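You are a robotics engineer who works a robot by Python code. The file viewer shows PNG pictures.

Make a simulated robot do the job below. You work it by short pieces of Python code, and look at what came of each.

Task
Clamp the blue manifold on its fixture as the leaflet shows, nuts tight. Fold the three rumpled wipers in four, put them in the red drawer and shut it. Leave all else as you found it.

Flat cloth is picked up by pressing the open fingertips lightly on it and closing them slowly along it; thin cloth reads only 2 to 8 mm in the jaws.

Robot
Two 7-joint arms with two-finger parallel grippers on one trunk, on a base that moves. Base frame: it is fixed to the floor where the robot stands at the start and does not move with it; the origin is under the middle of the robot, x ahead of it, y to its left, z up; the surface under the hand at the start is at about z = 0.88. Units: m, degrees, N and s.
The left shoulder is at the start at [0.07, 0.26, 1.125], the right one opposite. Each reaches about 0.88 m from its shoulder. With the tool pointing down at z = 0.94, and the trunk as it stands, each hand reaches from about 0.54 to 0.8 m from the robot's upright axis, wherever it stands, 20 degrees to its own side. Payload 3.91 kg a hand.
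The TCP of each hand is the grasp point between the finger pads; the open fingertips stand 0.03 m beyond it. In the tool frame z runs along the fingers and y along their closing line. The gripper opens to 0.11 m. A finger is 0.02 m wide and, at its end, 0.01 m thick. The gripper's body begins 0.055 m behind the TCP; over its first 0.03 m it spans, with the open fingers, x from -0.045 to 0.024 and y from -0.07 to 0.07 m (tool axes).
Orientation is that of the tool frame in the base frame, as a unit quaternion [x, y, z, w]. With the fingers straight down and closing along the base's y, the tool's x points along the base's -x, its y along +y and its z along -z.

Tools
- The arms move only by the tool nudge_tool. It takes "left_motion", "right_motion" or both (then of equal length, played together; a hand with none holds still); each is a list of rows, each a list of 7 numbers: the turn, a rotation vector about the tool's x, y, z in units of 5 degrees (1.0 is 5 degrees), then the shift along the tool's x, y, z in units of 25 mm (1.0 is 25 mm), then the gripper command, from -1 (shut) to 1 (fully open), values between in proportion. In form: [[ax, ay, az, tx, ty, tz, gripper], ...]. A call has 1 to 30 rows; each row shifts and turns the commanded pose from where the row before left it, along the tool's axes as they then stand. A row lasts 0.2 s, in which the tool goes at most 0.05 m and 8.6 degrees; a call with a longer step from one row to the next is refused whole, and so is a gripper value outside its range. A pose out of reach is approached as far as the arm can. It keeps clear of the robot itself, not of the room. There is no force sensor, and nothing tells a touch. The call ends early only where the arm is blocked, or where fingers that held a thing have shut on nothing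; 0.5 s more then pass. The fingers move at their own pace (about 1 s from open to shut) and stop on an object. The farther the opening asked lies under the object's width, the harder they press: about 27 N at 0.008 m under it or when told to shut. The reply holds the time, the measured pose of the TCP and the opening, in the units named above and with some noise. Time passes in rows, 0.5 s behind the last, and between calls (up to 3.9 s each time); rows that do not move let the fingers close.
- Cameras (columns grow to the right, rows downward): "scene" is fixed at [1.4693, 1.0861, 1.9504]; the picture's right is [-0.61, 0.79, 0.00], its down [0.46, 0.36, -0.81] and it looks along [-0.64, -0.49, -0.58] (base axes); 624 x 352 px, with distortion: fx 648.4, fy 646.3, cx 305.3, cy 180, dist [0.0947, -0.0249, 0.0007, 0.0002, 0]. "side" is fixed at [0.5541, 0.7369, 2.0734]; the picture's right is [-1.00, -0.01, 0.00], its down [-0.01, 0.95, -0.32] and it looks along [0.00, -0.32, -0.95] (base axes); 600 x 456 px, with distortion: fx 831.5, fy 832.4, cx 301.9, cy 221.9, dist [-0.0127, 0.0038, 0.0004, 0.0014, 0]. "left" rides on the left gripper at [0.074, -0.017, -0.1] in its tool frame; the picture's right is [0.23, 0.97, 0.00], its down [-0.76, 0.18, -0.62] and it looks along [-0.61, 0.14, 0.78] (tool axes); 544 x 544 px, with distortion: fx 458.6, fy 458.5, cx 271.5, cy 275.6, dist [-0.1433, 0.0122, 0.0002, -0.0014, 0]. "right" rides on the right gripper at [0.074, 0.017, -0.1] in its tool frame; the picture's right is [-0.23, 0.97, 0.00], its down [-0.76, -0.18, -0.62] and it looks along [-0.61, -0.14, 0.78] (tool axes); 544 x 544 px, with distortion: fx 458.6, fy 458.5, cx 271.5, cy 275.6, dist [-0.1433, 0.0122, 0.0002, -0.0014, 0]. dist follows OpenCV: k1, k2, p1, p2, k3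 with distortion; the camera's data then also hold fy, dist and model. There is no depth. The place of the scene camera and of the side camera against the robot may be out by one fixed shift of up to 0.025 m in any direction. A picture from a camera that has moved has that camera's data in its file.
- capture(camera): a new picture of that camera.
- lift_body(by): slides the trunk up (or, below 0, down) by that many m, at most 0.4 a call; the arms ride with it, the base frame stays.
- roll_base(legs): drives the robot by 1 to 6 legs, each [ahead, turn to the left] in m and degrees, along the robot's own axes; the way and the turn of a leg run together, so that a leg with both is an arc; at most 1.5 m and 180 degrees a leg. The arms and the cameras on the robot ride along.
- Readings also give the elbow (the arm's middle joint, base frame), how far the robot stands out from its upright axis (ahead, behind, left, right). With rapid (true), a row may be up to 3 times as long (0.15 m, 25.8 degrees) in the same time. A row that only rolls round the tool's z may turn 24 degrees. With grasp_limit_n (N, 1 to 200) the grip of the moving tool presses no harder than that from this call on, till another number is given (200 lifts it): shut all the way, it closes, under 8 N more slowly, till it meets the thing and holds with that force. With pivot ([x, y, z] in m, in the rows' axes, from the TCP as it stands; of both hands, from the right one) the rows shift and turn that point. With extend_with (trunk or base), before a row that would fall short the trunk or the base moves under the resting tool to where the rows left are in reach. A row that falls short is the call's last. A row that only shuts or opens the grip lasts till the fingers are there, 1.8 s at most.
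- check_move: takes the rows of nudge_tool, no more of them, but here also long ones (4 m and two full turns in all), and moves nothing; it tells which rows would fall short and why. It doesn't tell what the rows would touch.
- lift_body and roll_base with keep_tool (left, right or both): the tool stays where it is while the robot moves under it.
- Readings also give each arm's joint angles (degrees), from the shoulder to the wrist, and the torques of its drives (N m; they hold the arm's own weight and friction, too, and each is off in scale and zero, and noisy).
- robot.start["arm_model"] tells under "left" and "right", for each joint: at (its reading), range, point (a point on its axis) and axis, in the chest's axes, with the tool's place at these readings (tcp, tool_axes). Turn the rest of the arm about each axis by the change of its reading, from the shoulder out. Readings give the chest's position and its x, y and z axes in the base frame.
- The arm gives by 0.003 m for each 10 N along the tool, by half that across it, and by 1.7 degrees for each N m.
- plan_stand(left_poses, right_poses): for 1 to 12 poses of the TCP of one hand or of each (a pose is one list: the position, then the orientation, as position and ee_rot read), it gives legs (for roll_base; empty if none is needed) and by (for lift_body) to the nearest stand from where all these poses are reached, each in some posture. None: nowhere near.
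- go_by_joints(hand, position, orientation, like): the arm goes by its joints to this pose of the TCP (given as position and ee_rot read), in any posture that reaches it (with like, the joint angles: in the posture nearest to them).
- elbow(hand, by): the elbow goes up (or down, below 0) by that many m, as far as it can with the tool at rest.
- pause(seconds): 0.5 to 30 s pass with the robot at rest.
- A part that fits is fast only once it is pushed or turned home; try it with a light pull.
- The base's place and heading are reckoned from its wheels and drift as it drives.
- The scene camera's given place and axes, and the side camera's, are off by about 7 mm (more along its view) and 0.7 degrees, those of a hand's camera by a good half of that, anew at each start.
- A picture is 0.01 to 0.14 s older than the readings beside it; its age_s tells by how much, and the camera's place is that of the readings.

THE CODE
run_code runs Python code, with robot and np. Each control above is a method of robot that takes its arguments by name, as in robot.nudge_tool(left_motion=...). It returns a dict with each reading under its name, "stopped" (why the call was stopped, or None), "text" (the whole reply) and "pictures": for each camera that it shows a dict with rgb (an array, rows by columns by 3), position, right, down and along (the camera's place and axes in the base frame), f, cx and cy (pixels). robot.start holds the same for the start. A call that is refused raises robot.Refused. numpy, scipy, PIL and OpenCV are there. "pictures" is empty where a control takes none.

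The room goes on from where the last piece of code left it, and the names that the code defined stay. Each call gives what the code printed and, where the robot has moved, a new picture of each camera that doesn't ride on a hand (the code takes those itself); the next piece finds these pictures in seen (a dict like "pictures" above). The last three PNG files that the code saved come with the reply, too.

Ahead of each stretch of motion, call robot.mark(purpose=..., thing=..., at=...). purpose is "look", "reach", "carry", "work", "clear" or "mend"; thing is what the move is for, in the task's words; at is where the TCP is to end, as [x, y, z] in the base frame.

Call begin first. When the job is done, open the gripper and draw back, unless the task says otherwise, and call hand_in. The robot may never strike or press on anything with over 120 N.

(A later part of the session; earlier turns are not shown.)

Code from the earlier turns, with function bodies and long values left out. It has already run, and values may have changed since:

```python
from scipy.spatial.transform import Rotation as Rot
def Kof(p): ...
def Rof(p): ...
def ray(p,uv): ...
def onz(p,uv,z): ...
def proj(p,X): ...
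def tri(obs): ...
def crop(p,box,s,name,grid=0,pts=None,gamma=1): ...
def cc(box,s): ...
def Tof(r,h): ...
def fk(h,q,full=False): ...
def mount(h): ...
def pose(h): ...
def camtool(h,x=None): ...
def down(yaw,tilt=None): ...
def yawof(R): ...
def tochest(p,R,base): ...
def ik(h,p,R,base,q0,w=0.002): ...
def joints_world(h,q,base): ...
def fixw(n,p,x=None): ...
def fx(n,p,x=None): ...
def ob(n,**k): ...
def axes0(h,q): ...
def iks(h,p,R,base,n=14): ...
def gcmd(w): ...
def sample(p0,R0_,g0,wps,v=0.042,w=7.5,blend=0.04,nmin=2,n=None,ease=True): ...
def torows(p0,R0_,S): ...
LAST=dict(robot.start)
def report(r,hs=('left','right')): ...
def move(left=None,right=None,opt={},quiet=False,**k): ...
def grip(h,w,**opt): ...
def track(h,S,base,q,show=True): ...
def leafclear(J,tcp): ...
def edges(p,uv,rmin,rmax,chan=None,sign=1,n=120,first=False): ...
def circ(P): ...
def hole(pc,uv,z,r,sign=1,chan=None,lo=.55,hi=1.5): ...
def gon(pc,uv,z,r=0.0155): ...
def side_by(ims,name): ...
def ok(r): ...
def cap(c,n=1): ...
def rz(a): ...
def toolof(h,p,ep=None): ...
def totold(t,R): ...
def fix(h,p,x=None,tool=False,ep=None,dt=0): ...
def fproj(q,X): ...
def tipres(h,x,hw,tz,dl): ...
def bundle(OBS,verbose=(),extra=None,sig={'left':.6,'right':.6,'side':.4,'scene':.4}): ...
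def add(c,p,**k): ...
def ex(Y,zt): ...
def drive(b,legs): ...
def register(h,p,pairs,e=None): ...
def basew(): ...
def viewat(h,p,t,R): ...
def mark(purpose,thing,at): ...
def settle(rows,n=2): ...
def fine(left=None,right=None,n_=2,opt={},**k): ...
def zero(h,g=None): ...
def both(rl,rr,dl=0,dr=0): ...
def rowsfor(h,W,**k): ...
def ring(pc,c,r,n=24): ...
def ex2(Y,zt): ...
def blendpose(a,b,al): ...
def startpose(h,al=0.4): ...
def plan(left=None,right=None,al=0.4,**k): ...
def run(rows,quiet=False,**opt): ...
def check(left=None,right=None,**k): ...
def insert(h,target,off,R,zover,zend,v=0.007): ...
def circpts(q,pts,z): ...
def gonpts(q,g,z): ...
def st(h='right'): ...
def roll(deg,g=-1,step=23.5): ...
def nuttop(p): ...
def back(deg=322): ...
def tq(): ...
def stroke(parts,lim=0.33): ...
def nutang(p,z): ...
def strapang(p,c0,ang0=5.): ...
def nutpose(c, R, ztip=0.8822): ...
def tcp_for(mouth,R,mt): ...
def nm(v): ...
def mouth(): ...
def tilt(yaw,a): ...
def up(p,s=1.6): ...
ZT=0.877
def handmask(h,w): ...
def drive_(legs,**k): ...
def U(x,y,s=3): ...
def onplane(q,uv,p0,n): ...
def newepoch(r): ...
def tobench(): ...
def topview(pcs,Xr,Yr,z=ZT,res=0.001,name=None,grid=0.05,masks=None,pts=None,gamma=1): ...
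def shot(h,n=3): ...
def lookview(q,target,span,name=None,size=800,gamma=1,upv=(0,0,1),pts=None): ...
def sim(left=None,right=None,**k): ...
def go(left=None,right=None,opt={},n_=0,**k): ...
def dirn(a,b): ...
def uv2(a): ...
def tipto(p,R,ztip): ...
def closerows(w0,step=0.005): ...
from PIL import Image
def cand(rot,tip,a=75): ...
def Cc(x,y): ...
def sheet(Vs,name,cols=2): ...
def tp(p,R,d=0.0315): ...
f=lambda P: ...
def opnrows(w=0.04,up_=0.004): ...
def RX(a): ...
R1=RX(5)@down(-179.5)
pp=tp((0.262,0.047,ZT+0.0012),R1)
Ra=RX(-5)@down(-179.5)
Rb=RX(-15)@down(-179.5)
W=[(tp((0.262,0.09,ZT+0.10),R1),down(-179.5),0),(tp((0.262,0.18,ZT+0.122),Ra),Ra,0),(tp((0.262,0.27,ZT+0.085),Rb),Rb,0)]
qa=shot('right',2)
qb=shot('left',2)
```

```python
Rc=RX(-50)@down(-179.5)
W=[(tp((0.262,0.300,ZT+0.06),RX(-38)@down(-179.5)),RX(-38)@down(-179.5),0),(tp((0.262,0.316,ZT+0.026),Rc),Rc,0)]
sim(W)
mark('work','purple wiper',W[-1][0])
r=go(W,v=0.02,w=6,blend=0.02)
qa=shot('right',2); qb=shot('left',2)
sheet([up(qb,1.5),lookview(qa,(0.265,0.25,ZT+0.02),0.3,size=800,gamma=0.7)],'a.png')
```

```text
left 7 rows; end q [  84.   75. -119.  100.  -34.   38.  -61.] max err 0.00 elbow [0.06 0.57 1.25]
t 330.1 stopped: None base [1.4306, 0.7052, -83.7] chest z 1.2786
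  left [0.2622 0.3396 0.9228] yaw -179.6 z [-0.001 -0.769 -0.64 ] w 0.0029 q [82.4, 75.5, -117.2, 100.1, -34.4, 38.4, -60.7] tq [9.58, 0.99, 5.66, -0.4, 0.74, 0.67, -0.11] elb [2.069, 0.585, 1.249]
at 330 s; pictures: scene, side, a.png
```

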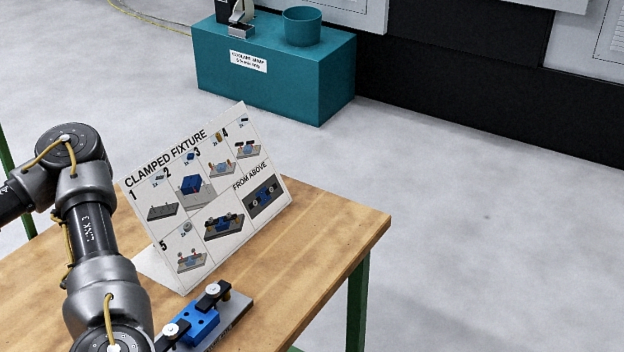

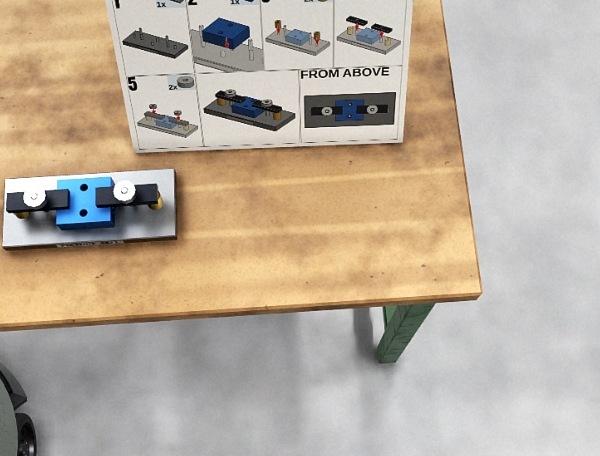

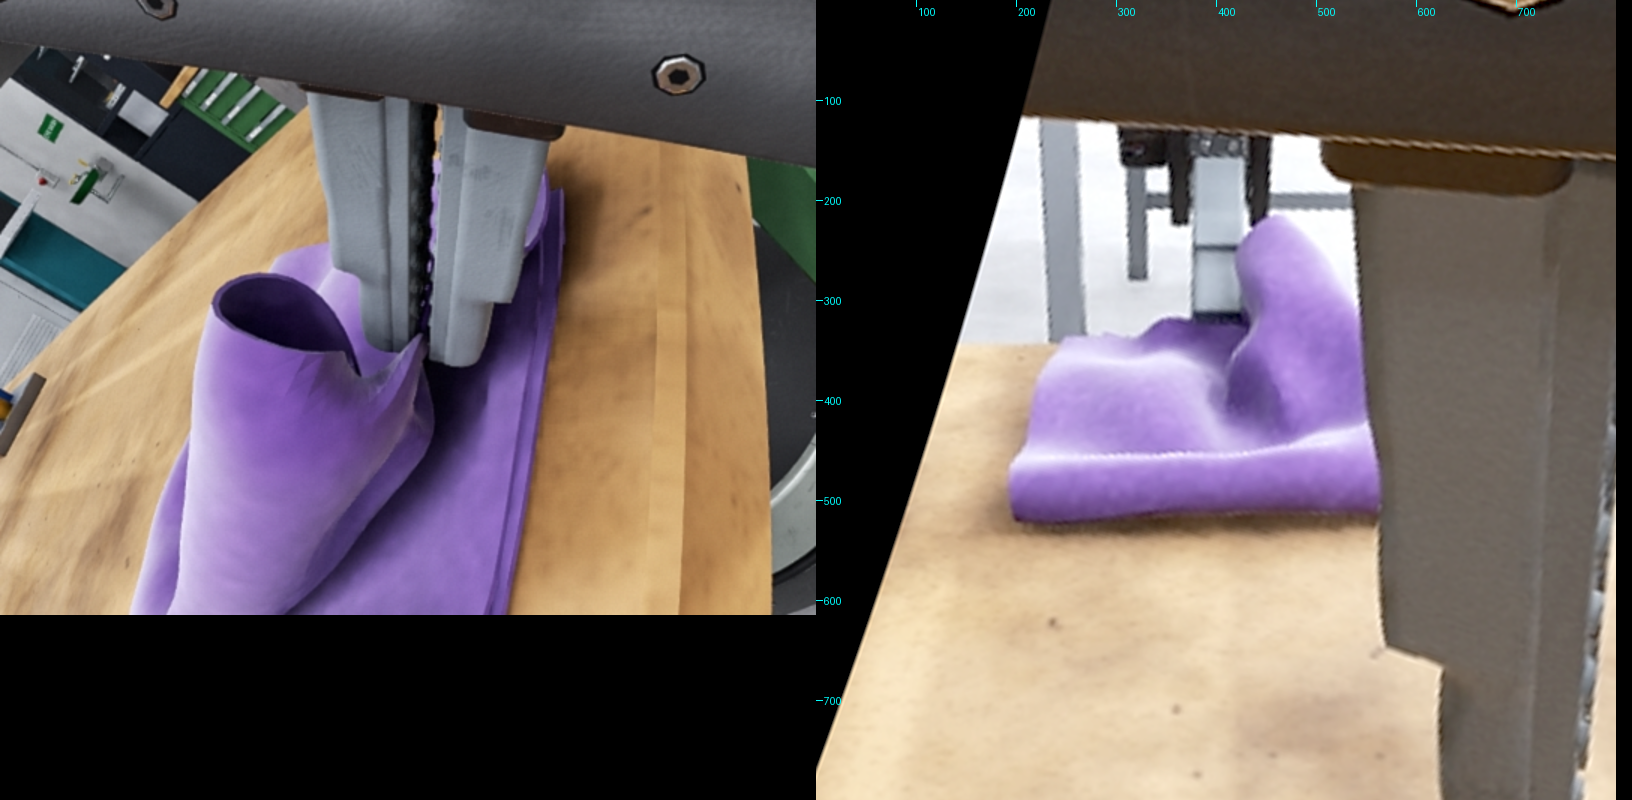

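```python
p0=W[-1][0]
mark('clear','purple wiper',p0+[0,0.03,0.08])
run({'left':[[0,0,0,0,0,-0.05,gcmd(0.014)],[0,0,0,0,0,-0.1,gcmd(0.022)],[0,0,0,0,0,-0.1,gcmd(0.022)]]},quiet=True)
Rd=RX(-22)@down(-179.5)
r=go([(p0-Rc[:,2]*0.04,Rc,0.024),(np.array([0.27,0.335,1.02]),Rd,0.04)],v=0.025,blend=0.02)
qa=shot('right',2); qb=shot('left',2)
sheet([up(qb,1.5),lookview(qa,(0.265,0.25,ZT+0.02),0.3,size=800,gamma=0.7)],'a.png')
topview([qb],(0.14,0.40),(0.13,0.39),z=ZT+0.008,res=0.0004,name='b.png',grid=0.02);
```

```text
t 332.9 stopped: None base [1.4306, 0.7052, -83.7] chest z 1.2789
  left [0.2703 0.3353 1.0202] yaw -179.3 z [ 0.005 -0.377 -0.926] w 0.0386 q [105.6, 73.8, -112.0, 119.9, -65.6, 15.7, -42.2] tq [10.1, -5.39, 5.75, -1.35, 0.46, 0.29, -0.16] elb [2.066, 0.572, 1.304]
at 333 s; pictures: scene, side, a.png, b.png
```

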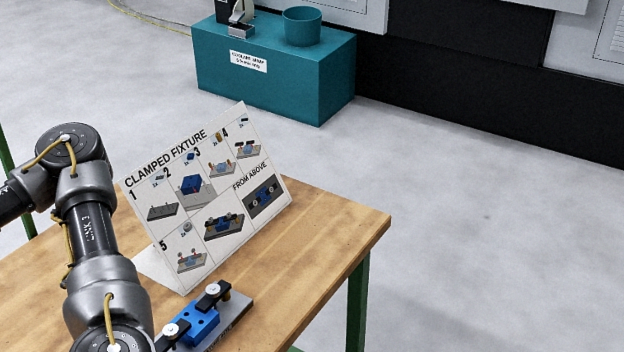

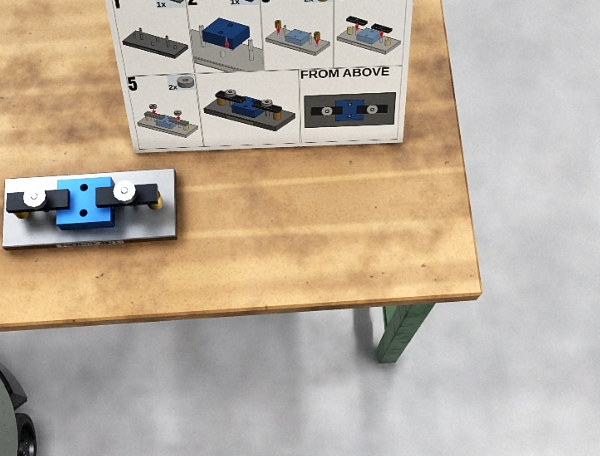

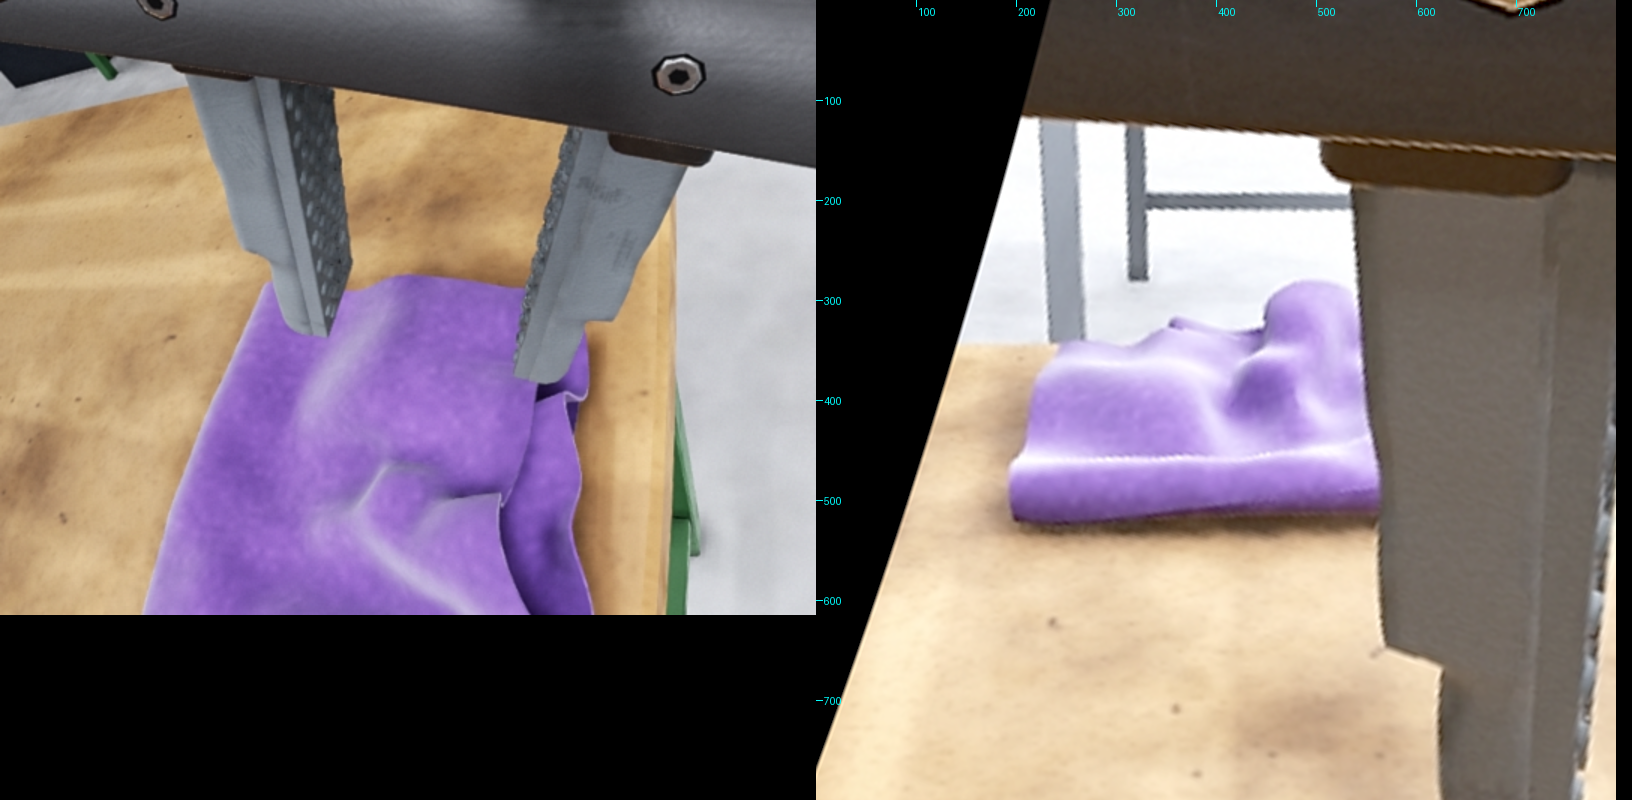

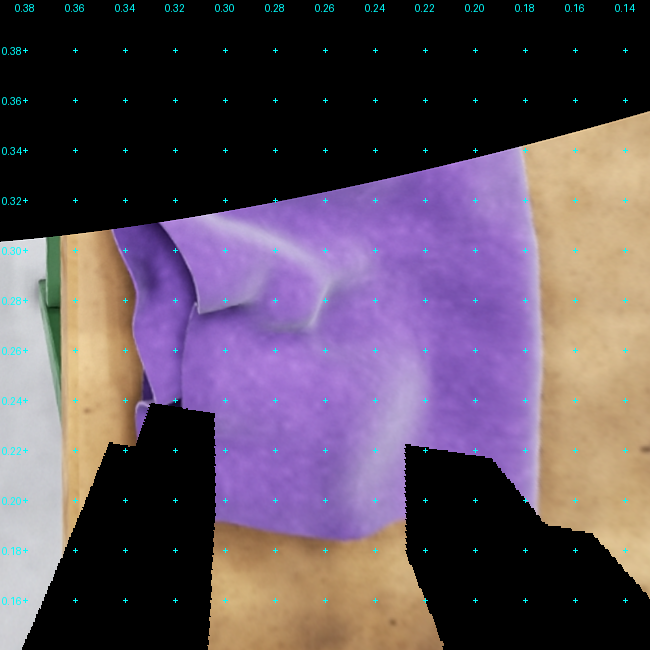

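```python
Rl=down(-175,tilt=[0,-5,0]);Rrw=tilt(50,8)
mark('reach','white wiper',(0.46,-0.15,1.06))
r=go([((0.40,0.24,1.07),Rl,0.07)],[((0.47,-0.15,1.07),Rrw,0.09)])
qa=shot('right',3); qb=shot('left',3)
sheet([up(qb,1.5),up(qa,1.5)],'a.png')
lookview(qb,(0.27,0.255,ZT+0.01),0.26,'b.png',size=800,gamma=0.8);
lookview(qa,(0.56,-0.08,ZT+0.02),0.28,'c.png',size=900,gamma=1.3);
```

```text
t 334.5 stopped: None base [1.4306, 0.7053, -83.7] chest z 1.2798
  left [0.3998 0.2399 1.0698] yaw -174.9 z [ 0.085  0.001 -0.996] w 0.0702 q [112.8, 38.2, -115.7, 106.8, -72.3, 9.4, -18.5] tq [17.72, -3.85, 5.85, -2.93, 0.04, -0.23, -0.17] elb [1.941, 0.393, 1.389]
  right [ 0.4697 -0.1495  1.0701] yaw 50.1 z [ 0.089  0.106 -0.99 ] w 0.0899 q [107.4, 13.0, -111.6, 84.3, -66.5, 15.5, 113.3] tq [23.5, -1.29, 6.92, -1.88, 0.38, -0.18, 0.1] elb [1.164, 0.242, 1.381]
at 335 s; pictures: scene, side, a.png, b.png, c.png
```

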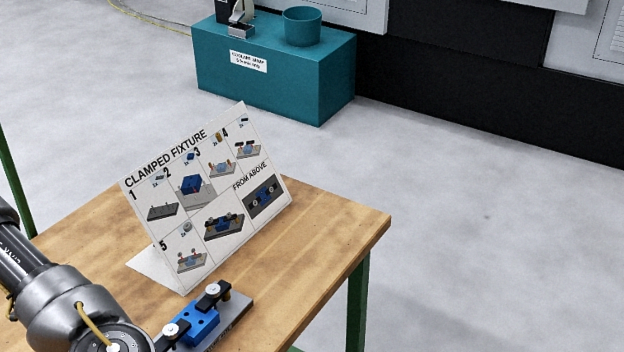

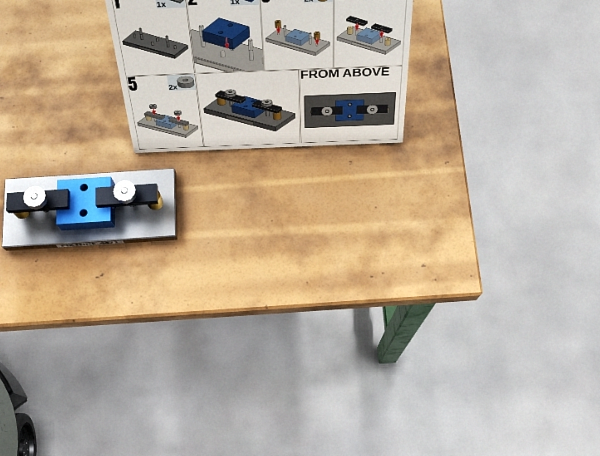

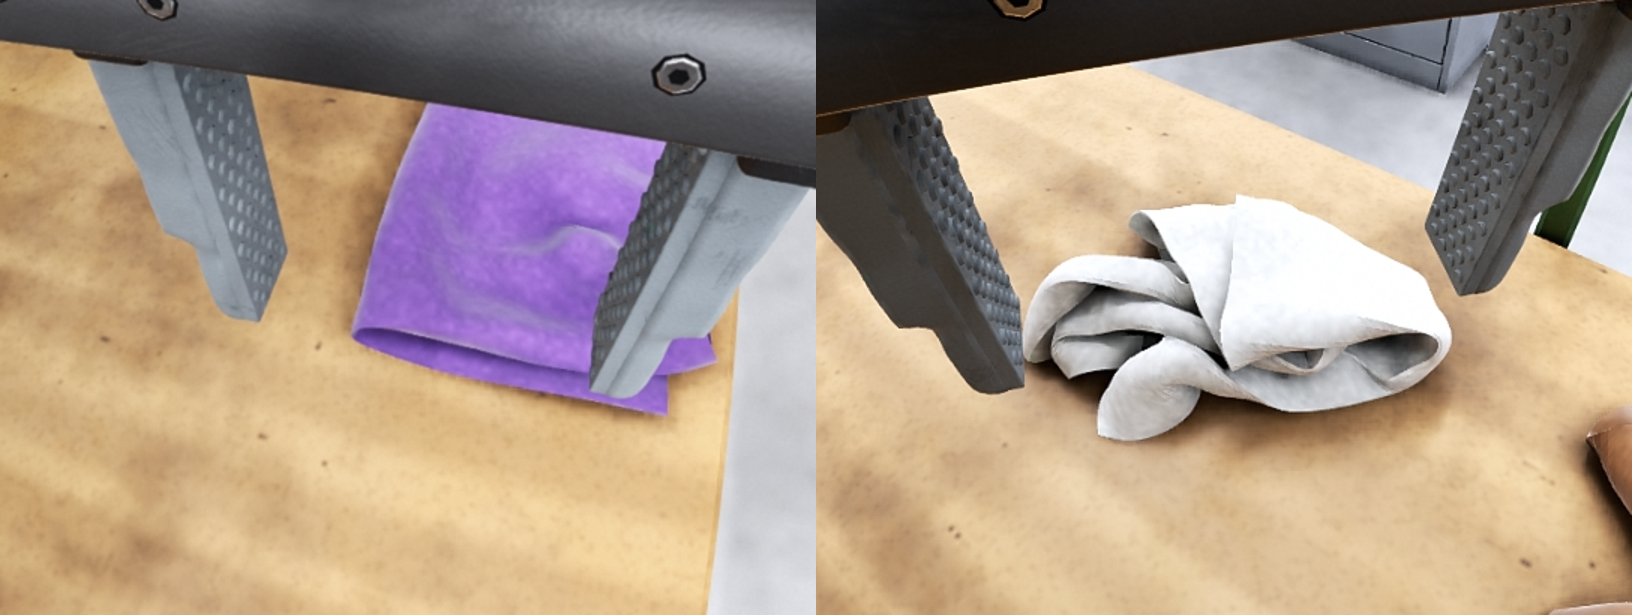

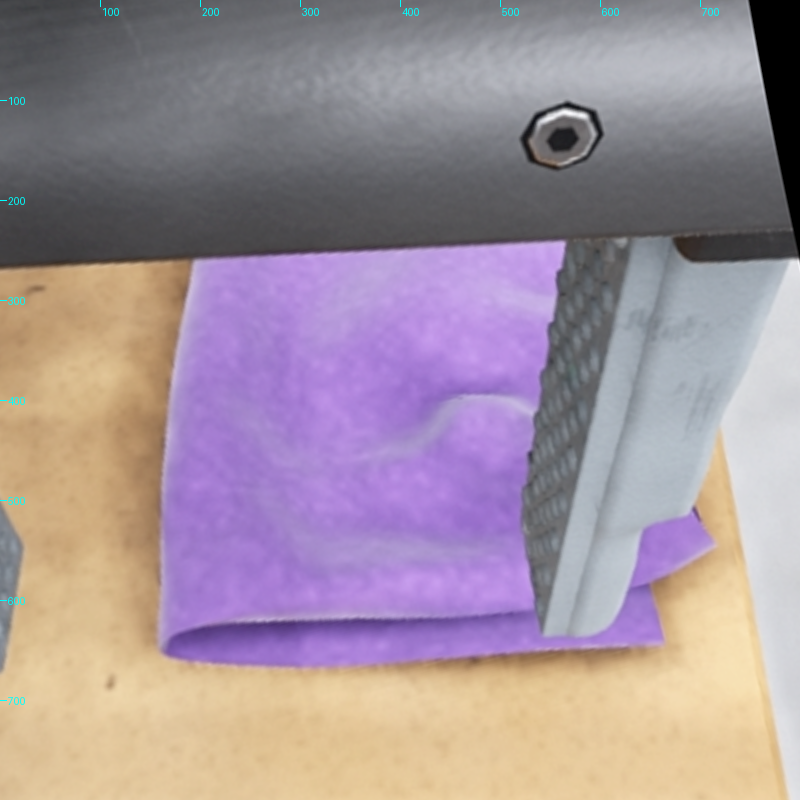

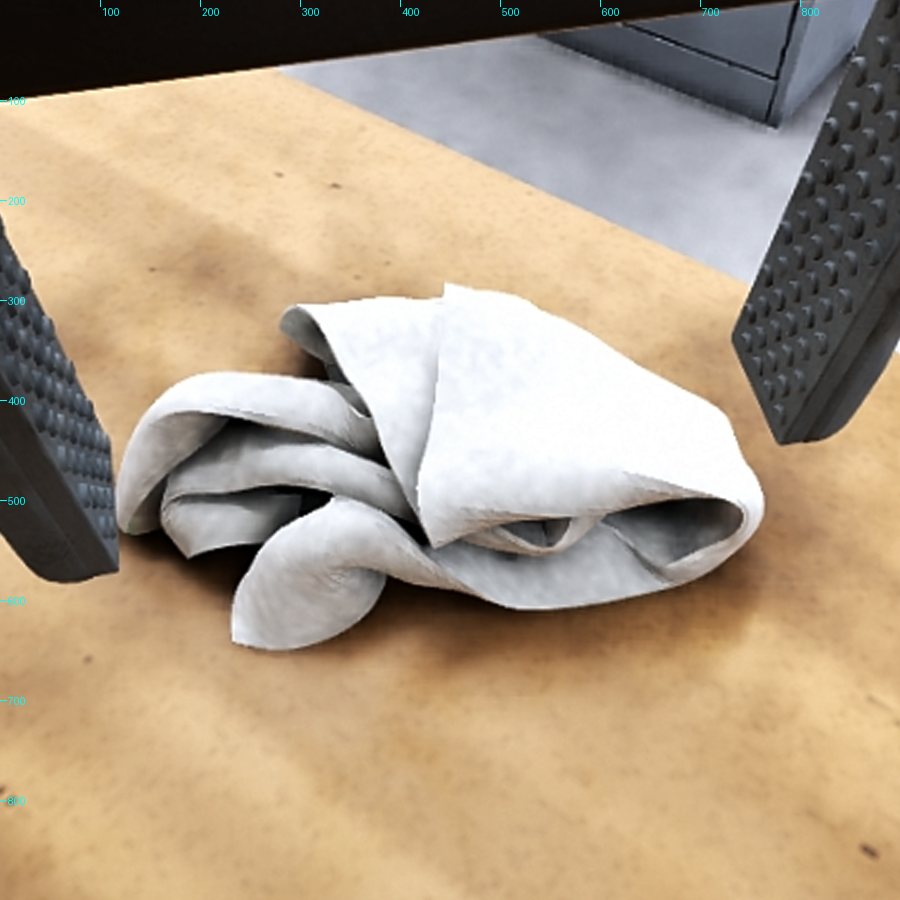

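```python
Qw1=qa;Vw1=lookview(qa,(0.56,-0.08,ZT+0.02),0.28,size=900,gamma=1.3)
Rl=down(-70,tilt=[0,-8,0])
sim([((0.50,0.06,1.07),Rl,0.09)])
mark('reach','white wiper',(0.50,0.06,1.07))
r=go([((0.50,0.06,1.07),Rl,0.09)],w=8.4)
qb=shot('left',3);Vw2=lookview(qb,(0.56,-0.08,ZT+0.02),0.26,'a.png',size=900,gamma=1.3)
```

```text
left 16 rows; end q [ 102.    9. -103.   72.  -79.    8.   83.] max err 0.00 elbow [0.31 0.24 1.35]
t 337.9 stopped: None base [1.4306, 0.7052, -83.7] chest z 1.2787
  left [0.4995 0.0588 1.0698] yaw -70.3 z [ 0.134 -0.    -0.991] w 0.0893 q [107.5, 7.9, -114.4, 74.9, -69.9, 15.3, 87.0] tq [23.04, -0.13, 4.84, -3.66, -0.03, -0.18, -0.19] elb [1.762, 0.304, 1.38]
at 338 s; pictures: scene, side, a.png
```

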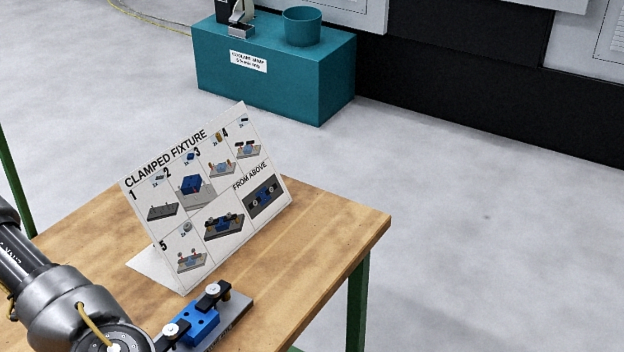

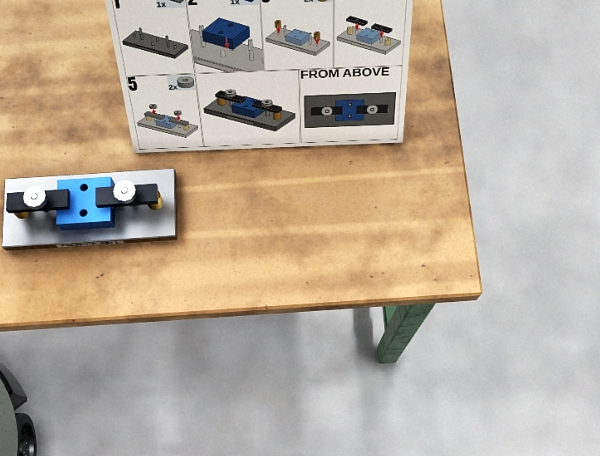

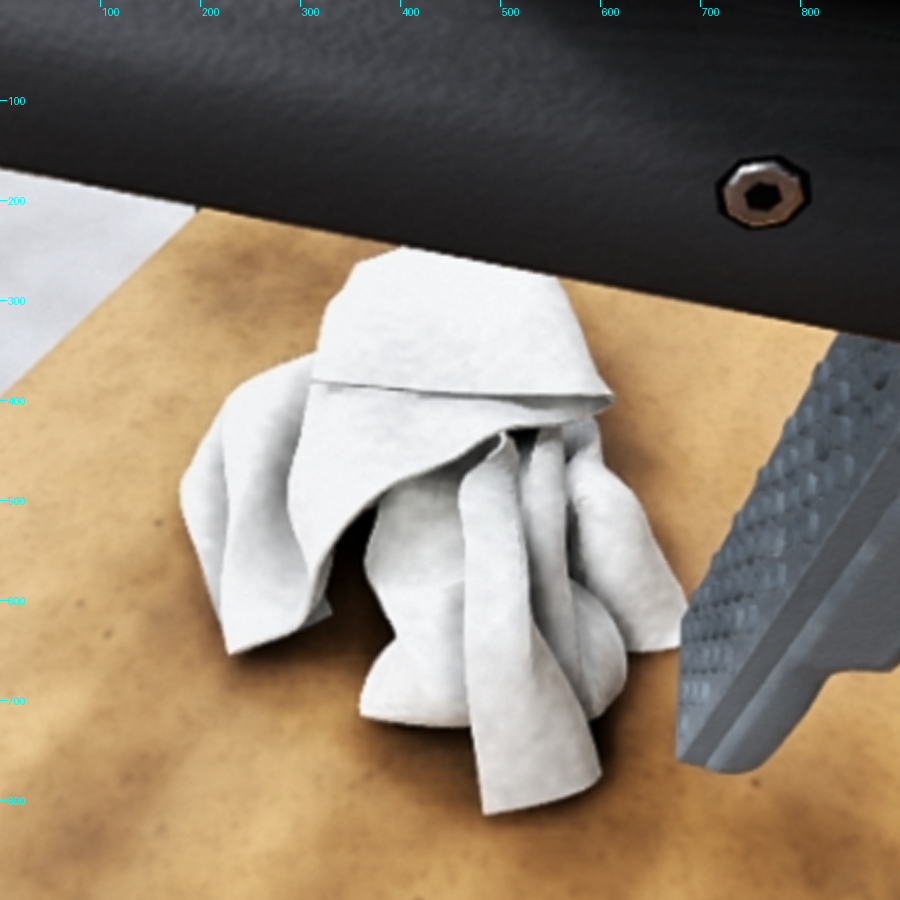

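```python
for a,b in [((445,284),(312,380)),((434,546),(612,397)),((232,640),(686,612)),((190,557),(590,718)),((122,525),(600,775))]:
    print(a,b,tri([(Vw1,a),(Vw2,b)]))
print(onz(Vw2,(485,813),ZT+0.003),onz(Vw2,(230,654),ZT+0.003))
Qw1=shot('right',6);Qw2=shot('left',6)
def enh(V,lo=120):
    a=V['rgb'].astype(float);a=np.clip((a-lo)/(255-lo),0,1)**1.8*255
    return Image.fromarray(a.astype(np.uint8))
A=lookview(Qw1,(0.56,-0.08,ZT+0.02),0.22,size=900);B=lookview(Qw2,(0.56,-0.07,ZT+0.02),0.2,size=900)
sheet([enh(A,60),enh(B,60)],'a.png')
```

```text
(445, 284) (312, 380) (array([ 0.5884, -0.0567,  0.9328]), [0.0003, 0.0003])
(434, 546) (612, 397) (array([ 0.5211, -0.1049,  0.9148]), [0.0009, 0.0009])
(232, 640) (686, 612) (array([ 0.478, -0.067,  0.886]), [0.003, 0.003])
(190, 557) (590, 718) (array([ 0.4912, -0.0314,  0.8763]), [0.0009, 0.0009])
(122, 525) (600, 775) (array([ 0.4822, -0.0129,  0.887 ]), [0.0001, 0.0001])
[0.5036 0.0062 0.88  ] [ 0.5845 -0.0011  0.88  ]
at 338 s; pictures: a.png
```

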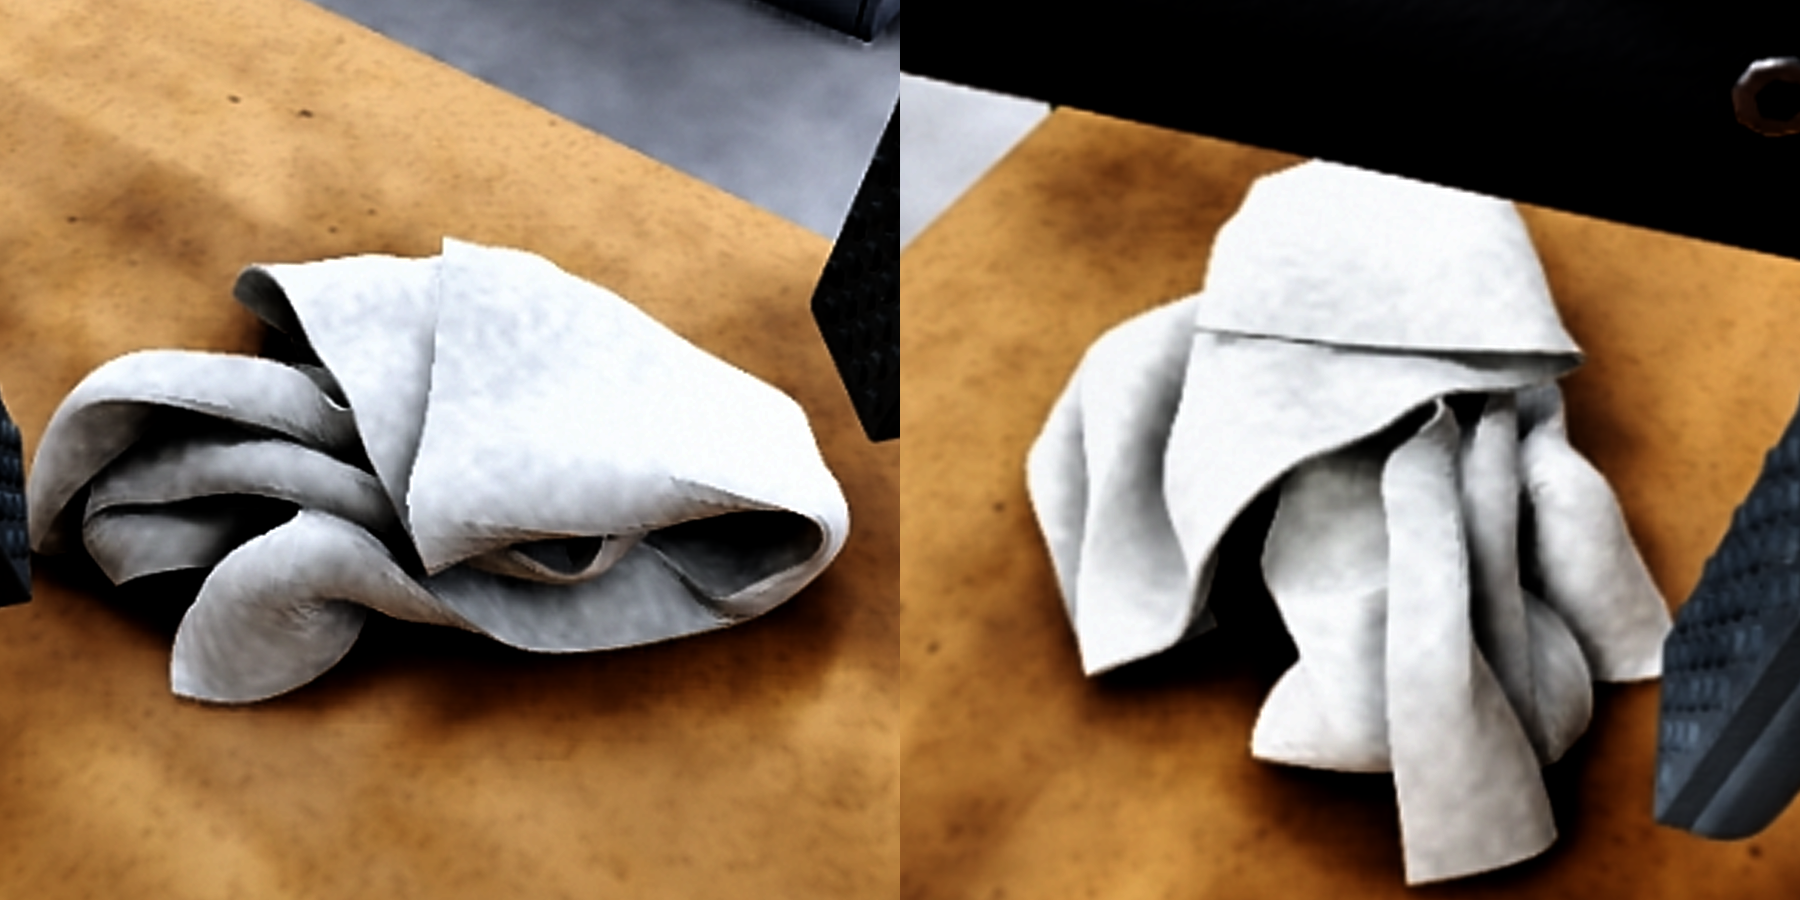

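```python
Rg=tilt(-139.5,5)
pre=tp((0.500,-0.005,ZT+0.065),Rg)
sim([(pre,Rg,0.032)])
mark('reach','white wiper',tp((0.503,-0.01,ZT),Rg))
r=go([(pre,Rg,0.04)],[((0.42,-0.19,1.05),tilt(55,18),0.09)],w=8)
qb=shot('left',5);qa=shot('right',5)
A=lookview(qb,(0.505,-0.015,ZT+0.015),0.12,size=900);B=lookview(qa,(0.50,-0.03,ZT+0.015),0.13,size=900)
sheet([enh(A,20),enh(B,20)],'a.png')
```

```text
left 11 rows; end q [ 100.   -8. -136.   55.  -51.   39.   22.] max err 0.00 elbow [0.31 0.13 1.32]
t 340.8 stopped: None base [1.4306, 0.7052, -83.7] chest z 1.2785
  left [ 0.5011 -0.0039  0.9728] yaw -139.9 z [-0.064 -0.057 -0.996] w 0.0415 q [98.2, -7.3, -130.0, 52.1, -58.6, 35.6, 15.3] tq [23.61, 0.22, 3.0, -4.35, -0.02, -0.08, -0.06] elb [1.668, 0.287, 1.312]
  right [ 0.4197 -0.1904  1.0498] yaw 54.8 z [ 0.181  0.254 -0.95 ] w 0.0899 q [104.6, 29.2, -108.5, 107.3, -58.8, 1.4, 114.3] tq [20.69, -2.62, 8.06, -1.06, 0.75, -0.2, 0.16] elb [1.06, 0.257, 1.356]
at 341 s; pictures: scene, side, a.png
```

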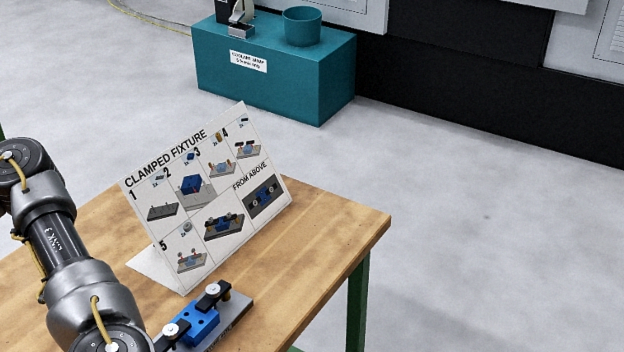

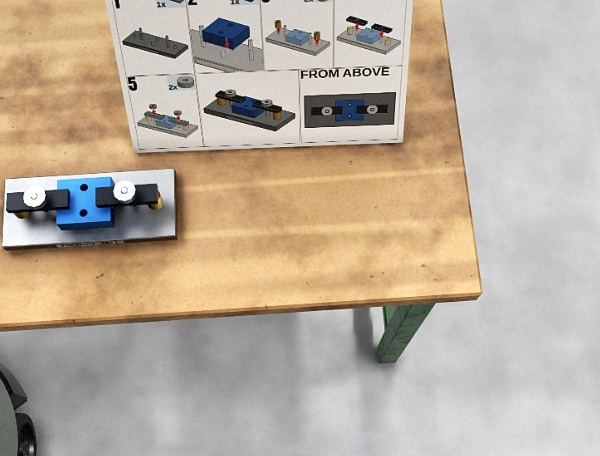

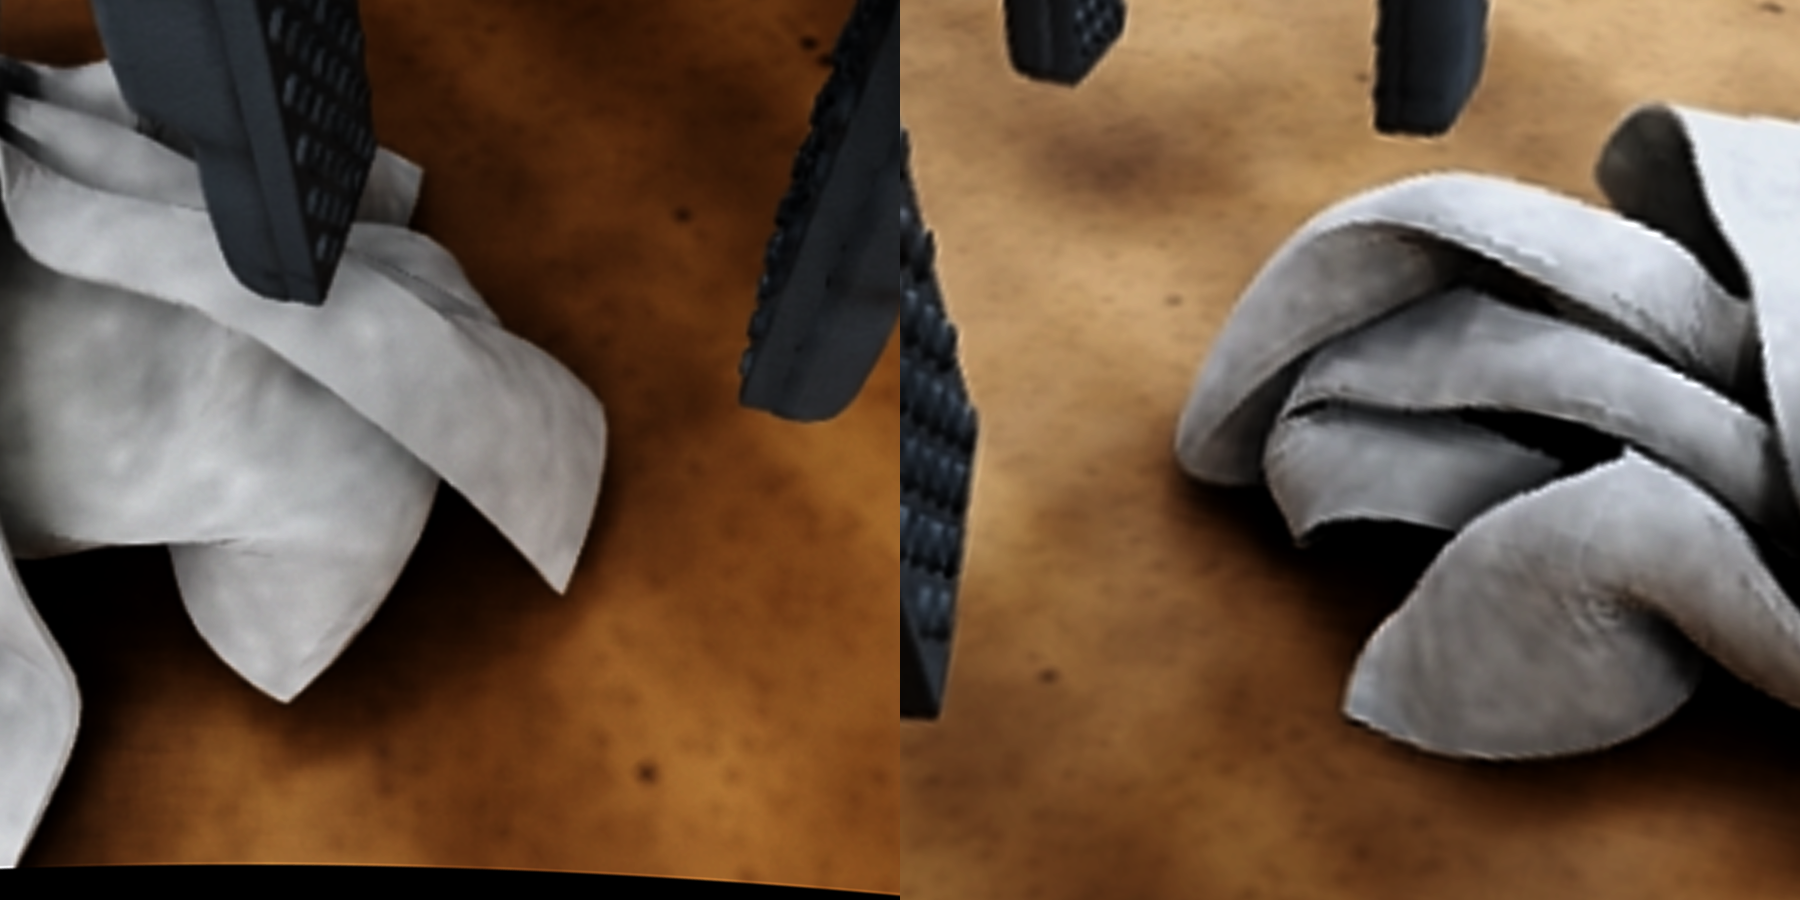

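```python
B2=lookview(Qw2,(0.56,-0.07,ZT+0.02),0.2,size=900)
P1,e=tri([(A,(563,595)),(B2,(507,884))]);print(P1,e)
def curve3(Va,pa,Vb,pb):
    """points of polyline pa (in Va) matched to polyline pb (in Vb) by epipolar search"""
    pb=np.array(pb,float);S=np.concatenate([np.linspace(pb[i],pb[i+1],30) for i in range(len(pb)-1)]);out=[]
    for a in pa:
        c=[tri([(Va,a),(Vb,b)]) for b in S];k=int(np.argmin([x[1][0] for x in c]));out.append(c[k][0]);print(a,c[k][0].round(4),c[k][1][0])
    return np.array(out)
E1=curve3(A,[(520,555),(480,517),(440,480),(380,430),(300,370),(220,318)],B2,[(507,884),(500,780),(492,700),(487,600),(483,490)])
E2=curve3(A,[(580,545),(596,490),(606,430)],B2,[(507,884),(560,877),(620,862),(655,835)])
L2=curve3(A,[(288,702),(360,630),(420,530),(437,485)],B2,[(352,752),(400,768),(490,771),(600,770),(650,760)])
```

```text
[0.5029 0.0084 0.8849] [0.0002, 0.0002]
(520, 555) [0.5068 0.0033 0.8941] 0.0
(480, 517) [ 0.5101 -0.0011  0.902 ] 0.0
(440, 480) [ 0.5132 -0.0051  0.909 ] 0.0001
(380, 430) [ 0.5176 -0.0108  0.9178] 0.0001
(300, 370) [ 0.5227 -0.0185  0.9253] 0.0001
(220, 318) [ 0.5276 -0.0263  0.9307] 0.0001
(580, 545) [0.4966 0.0036 0.8846] 0.0
(596, 490) [ 0.4905 -0.0011  0.8864] 0.0001
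(606, 430) [ 0.4847 -0.0068  0.8887] 0.0
(288, 702) [0.541  0.0021 0.8913] 0.0
(360, 630) [ 0.5287 -0.0004  0.892 ] 0.0001
(420, 530) [ 0.5148 -0.0077  0.8919] 0.0
(437, 485) [ 0.5088 -0.0124  0.89  ] 0.0001
at 341 s; pictures: none, as the robot has not moved
```

```python
e_=np.array([-0.77,-0.64,0]);s_=np.array([0.64,-0.77,0]);Rg=tilt(-140.3,8)
pc=P1+0.011*e_-0.008*s_
pp=tipto(pc[:2],Rg,ZT+0.0015)
mark('reach','white wiper',pp)
r=go([(pp+[0,0,0.04],Rg,0.032),(pp,Rg,0.032)],v=0.012,n_=1,blend=0.01);st('left')
qb=shot('left',3);qa=shot('right',3)
A=lookview(qb,pc*[1,1,0]+[0,0,ZT+0.01],0.10,size=800);B=lookview(qa,pc*[1,1,0]+[0,0,ZT+0.015],0.11,size=800)
sheet([A,B],'a.png')
```

```text
t 342.8 stopped: None base [1.4306, 0.7052, -83.7] chest z 1.2773
  left [0.4924 0.009  0.9128] yaw -140.4 z [-0.101 -0.085 -0.991] w 0.0322 q [90.9, -5.9, -128.6, 48.2, -58.1, 33.0, 10.6] tq [20.65, -0.2, 2.33, -3.5, -0.1, -0.21, -0.12] elb [1.677, 0.285, 1.264]
  meas z 0.9128 cmd z 0.9110  xy err [-0.0003 -0.0012]  yaw lag -0.1
at 343 s; pictures: scene, side, a.png
```

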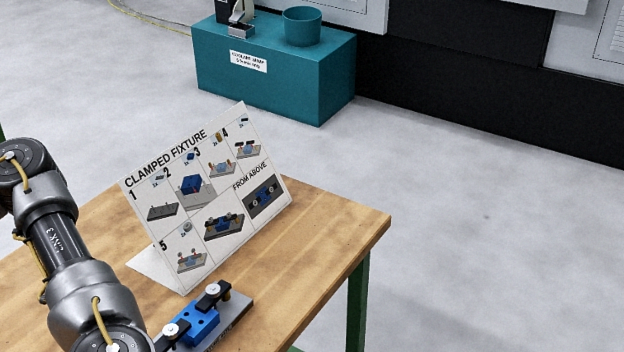

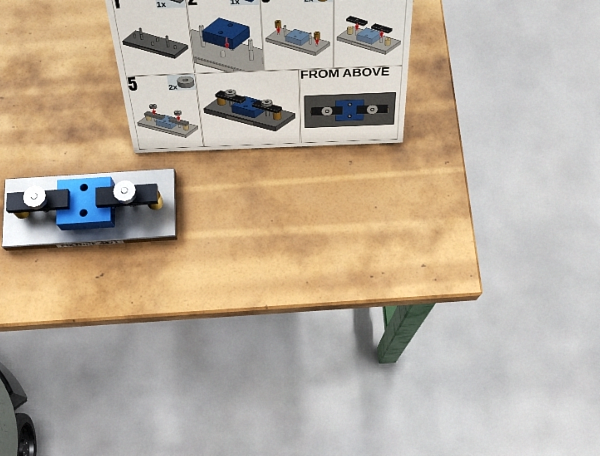

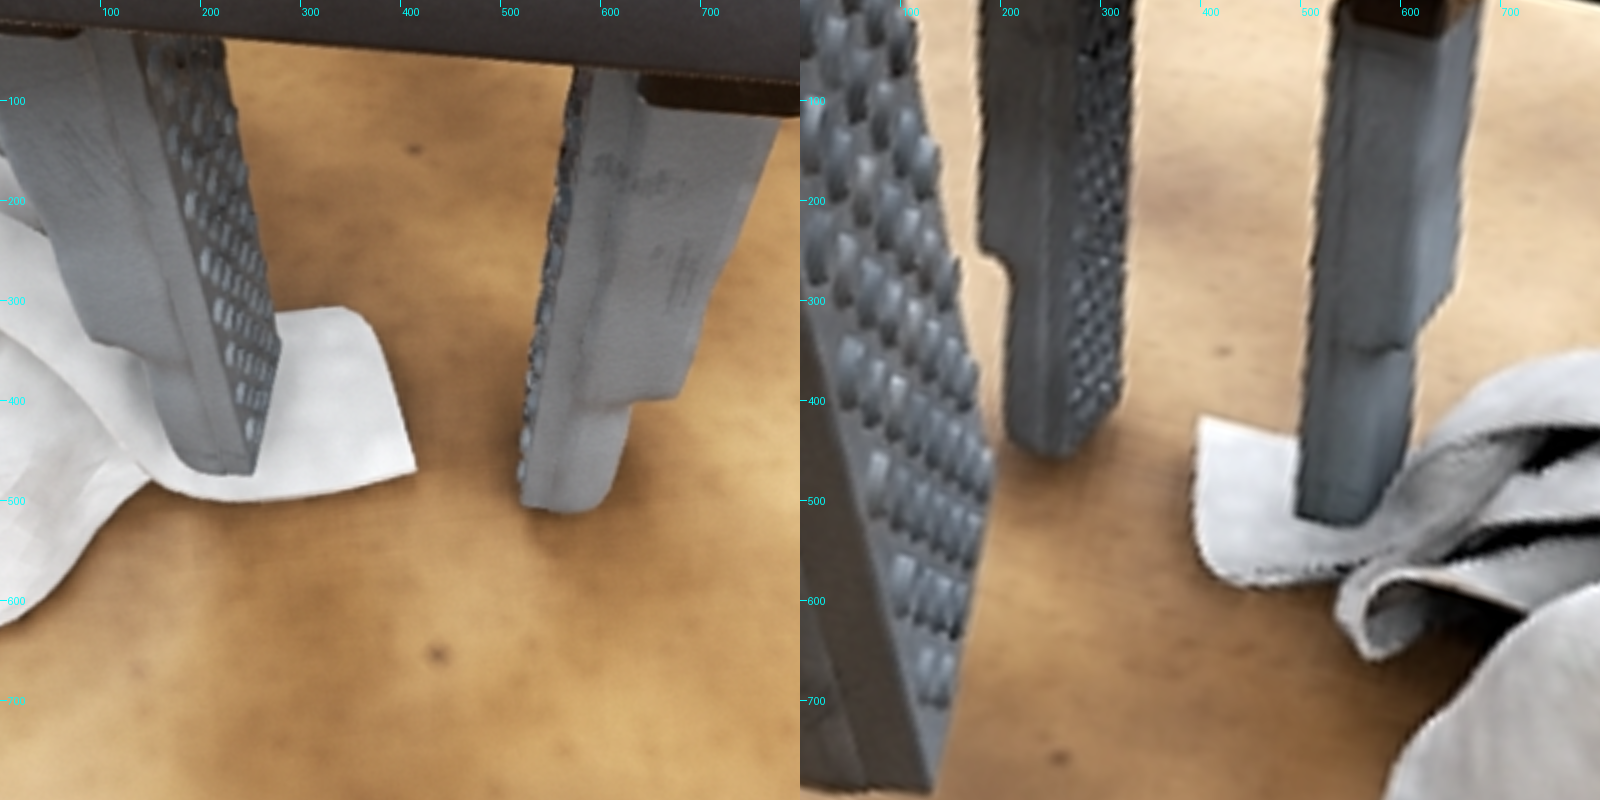

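```python
run({'left':closerows(0.032)})
qb=shot('left',3);qa=shot('right',3)
A=lookview(qb,pc*[1,1,0]+[0,0,ZT+0.01],0.08,size=700);B=lookview(qa,pc*[1,1,0]+[0,0,ZT+0.015],0.09,size=700)
sheet([A,B],'a.png')
```

```text
t 346.3 stopped: None base [1.4306, 0.7052, -83.7] chest z 1.2773
  left [0.493  0.009  0.9125] yaw -140.3 z [-0.101 -0.087 -0.991] w 0.0017 q [90.8, -5.8, -128.5, 48.0, -58.1, 32.9, 10.6] tq [21.08, -0.63, 2.02, -3.41, -0.31, -0.06, -0.13] elb [1.677, 0.285, 1.263]
at 346 s; pictures: scene, side, a.png
```

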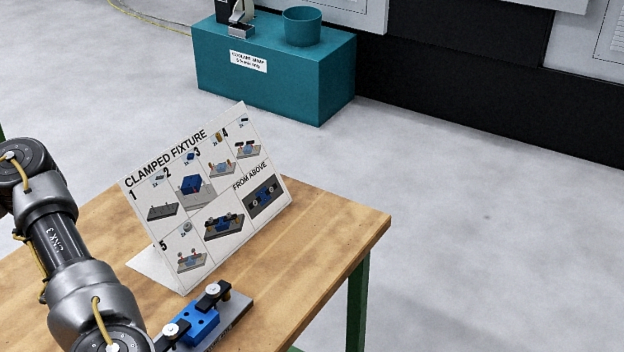

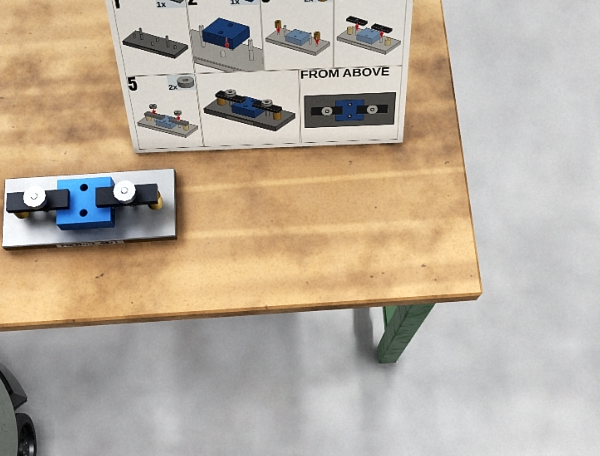

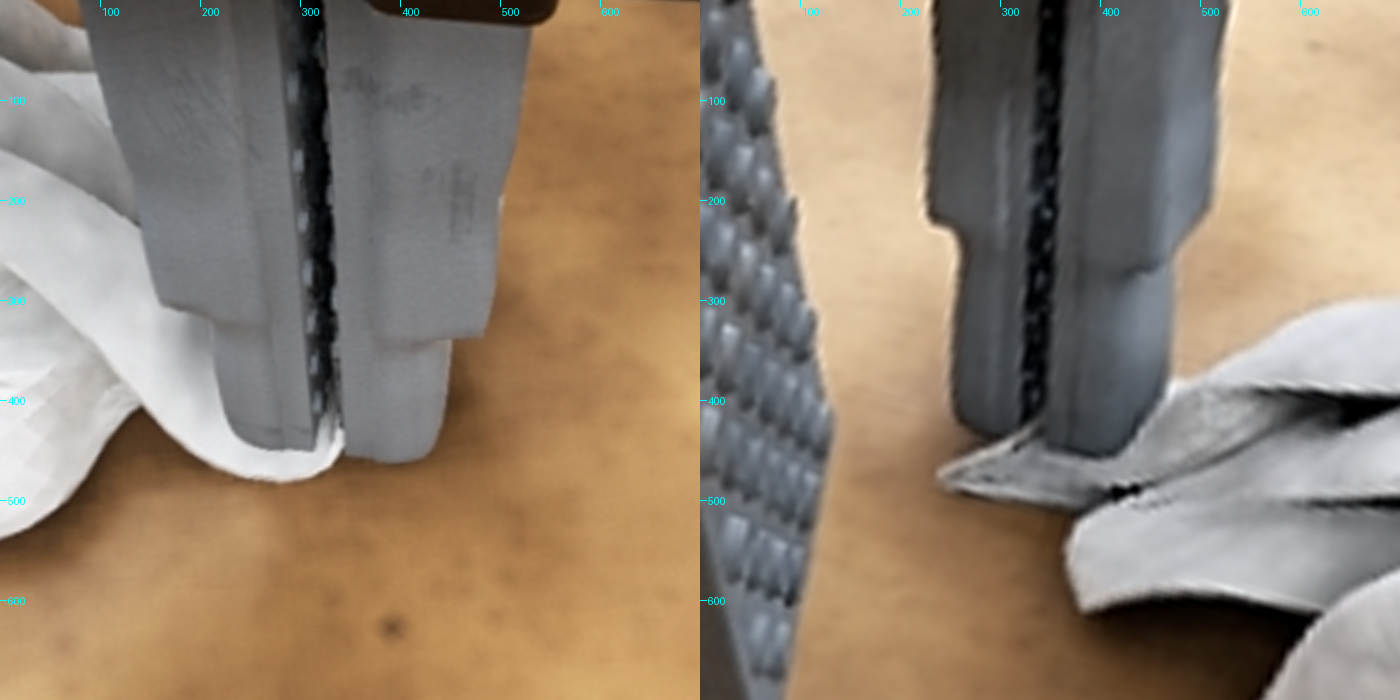

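```python
def RY(a): return Rot.from_euler('y',a,degrees=True).as_matrix()
Rt=RY(-14)@tilt(-90,-8)
WL=[(pp+[0,0,0.06],Rg,0),((0.50,-0.01,1.15),RY(-8)@tilt(-115,0),0),((0.42,0.06,1.365),Rt,0)]
WR=[((0.32,-0.25,1.19),tilt(72,45),0.09)]
sim(WL,WR,v=0.035)
mark('work','white wiper',WL[-1][0])
r=go(WL,WR,v=0.032,al=0)
robot.pause(seconds=2.5)
qb=shot('left',1);qa=shot('right',1)
sheet([up(qb,1.6),up(qa,1.6)],'a.png')
```

```text
left 16 rows; end q [ 144.    1. -120.   76.  -84.   43.   63.] max err 0.00 elbow [0.17 0.19 1.58]
right 16 rows; end q [113.  62. -97. 132. -46.  14. 101.] max err 0.00 elbow [ 0.14 -0.63  1.35]
t 350.2 stopped: None base [1.4306, 0.7052, -83.7] chest z 1.2794
  left [0.4192 0.0591 1.3651] yaw -88.2 z [ 0.238  0.141 -0.961] w 0.0017 q [149.0, -0.8, -129.0, 79.7, -71.5, 48.8, 68.8] tq [15.16, 3.14, 1.46, -7.38, -0.31, -0.36, -0.09] elb [1.693, 0.451, 1.593]
  right [ 0.3195 -0.2504  1.1904] yaw 71.8 z [ 0.224  0.671 -0.707] w 0.0899 q [113.5, 62.4, -97.8, 132.3, -45.9, 13.4, 100.2] tq [13.62, -6.41, 7.61, -2.12, 1.4, -0.18, 0.13] elb [0.883, 0.387, 1.356]
at 355 s; pictures: scene, side, a.png
```

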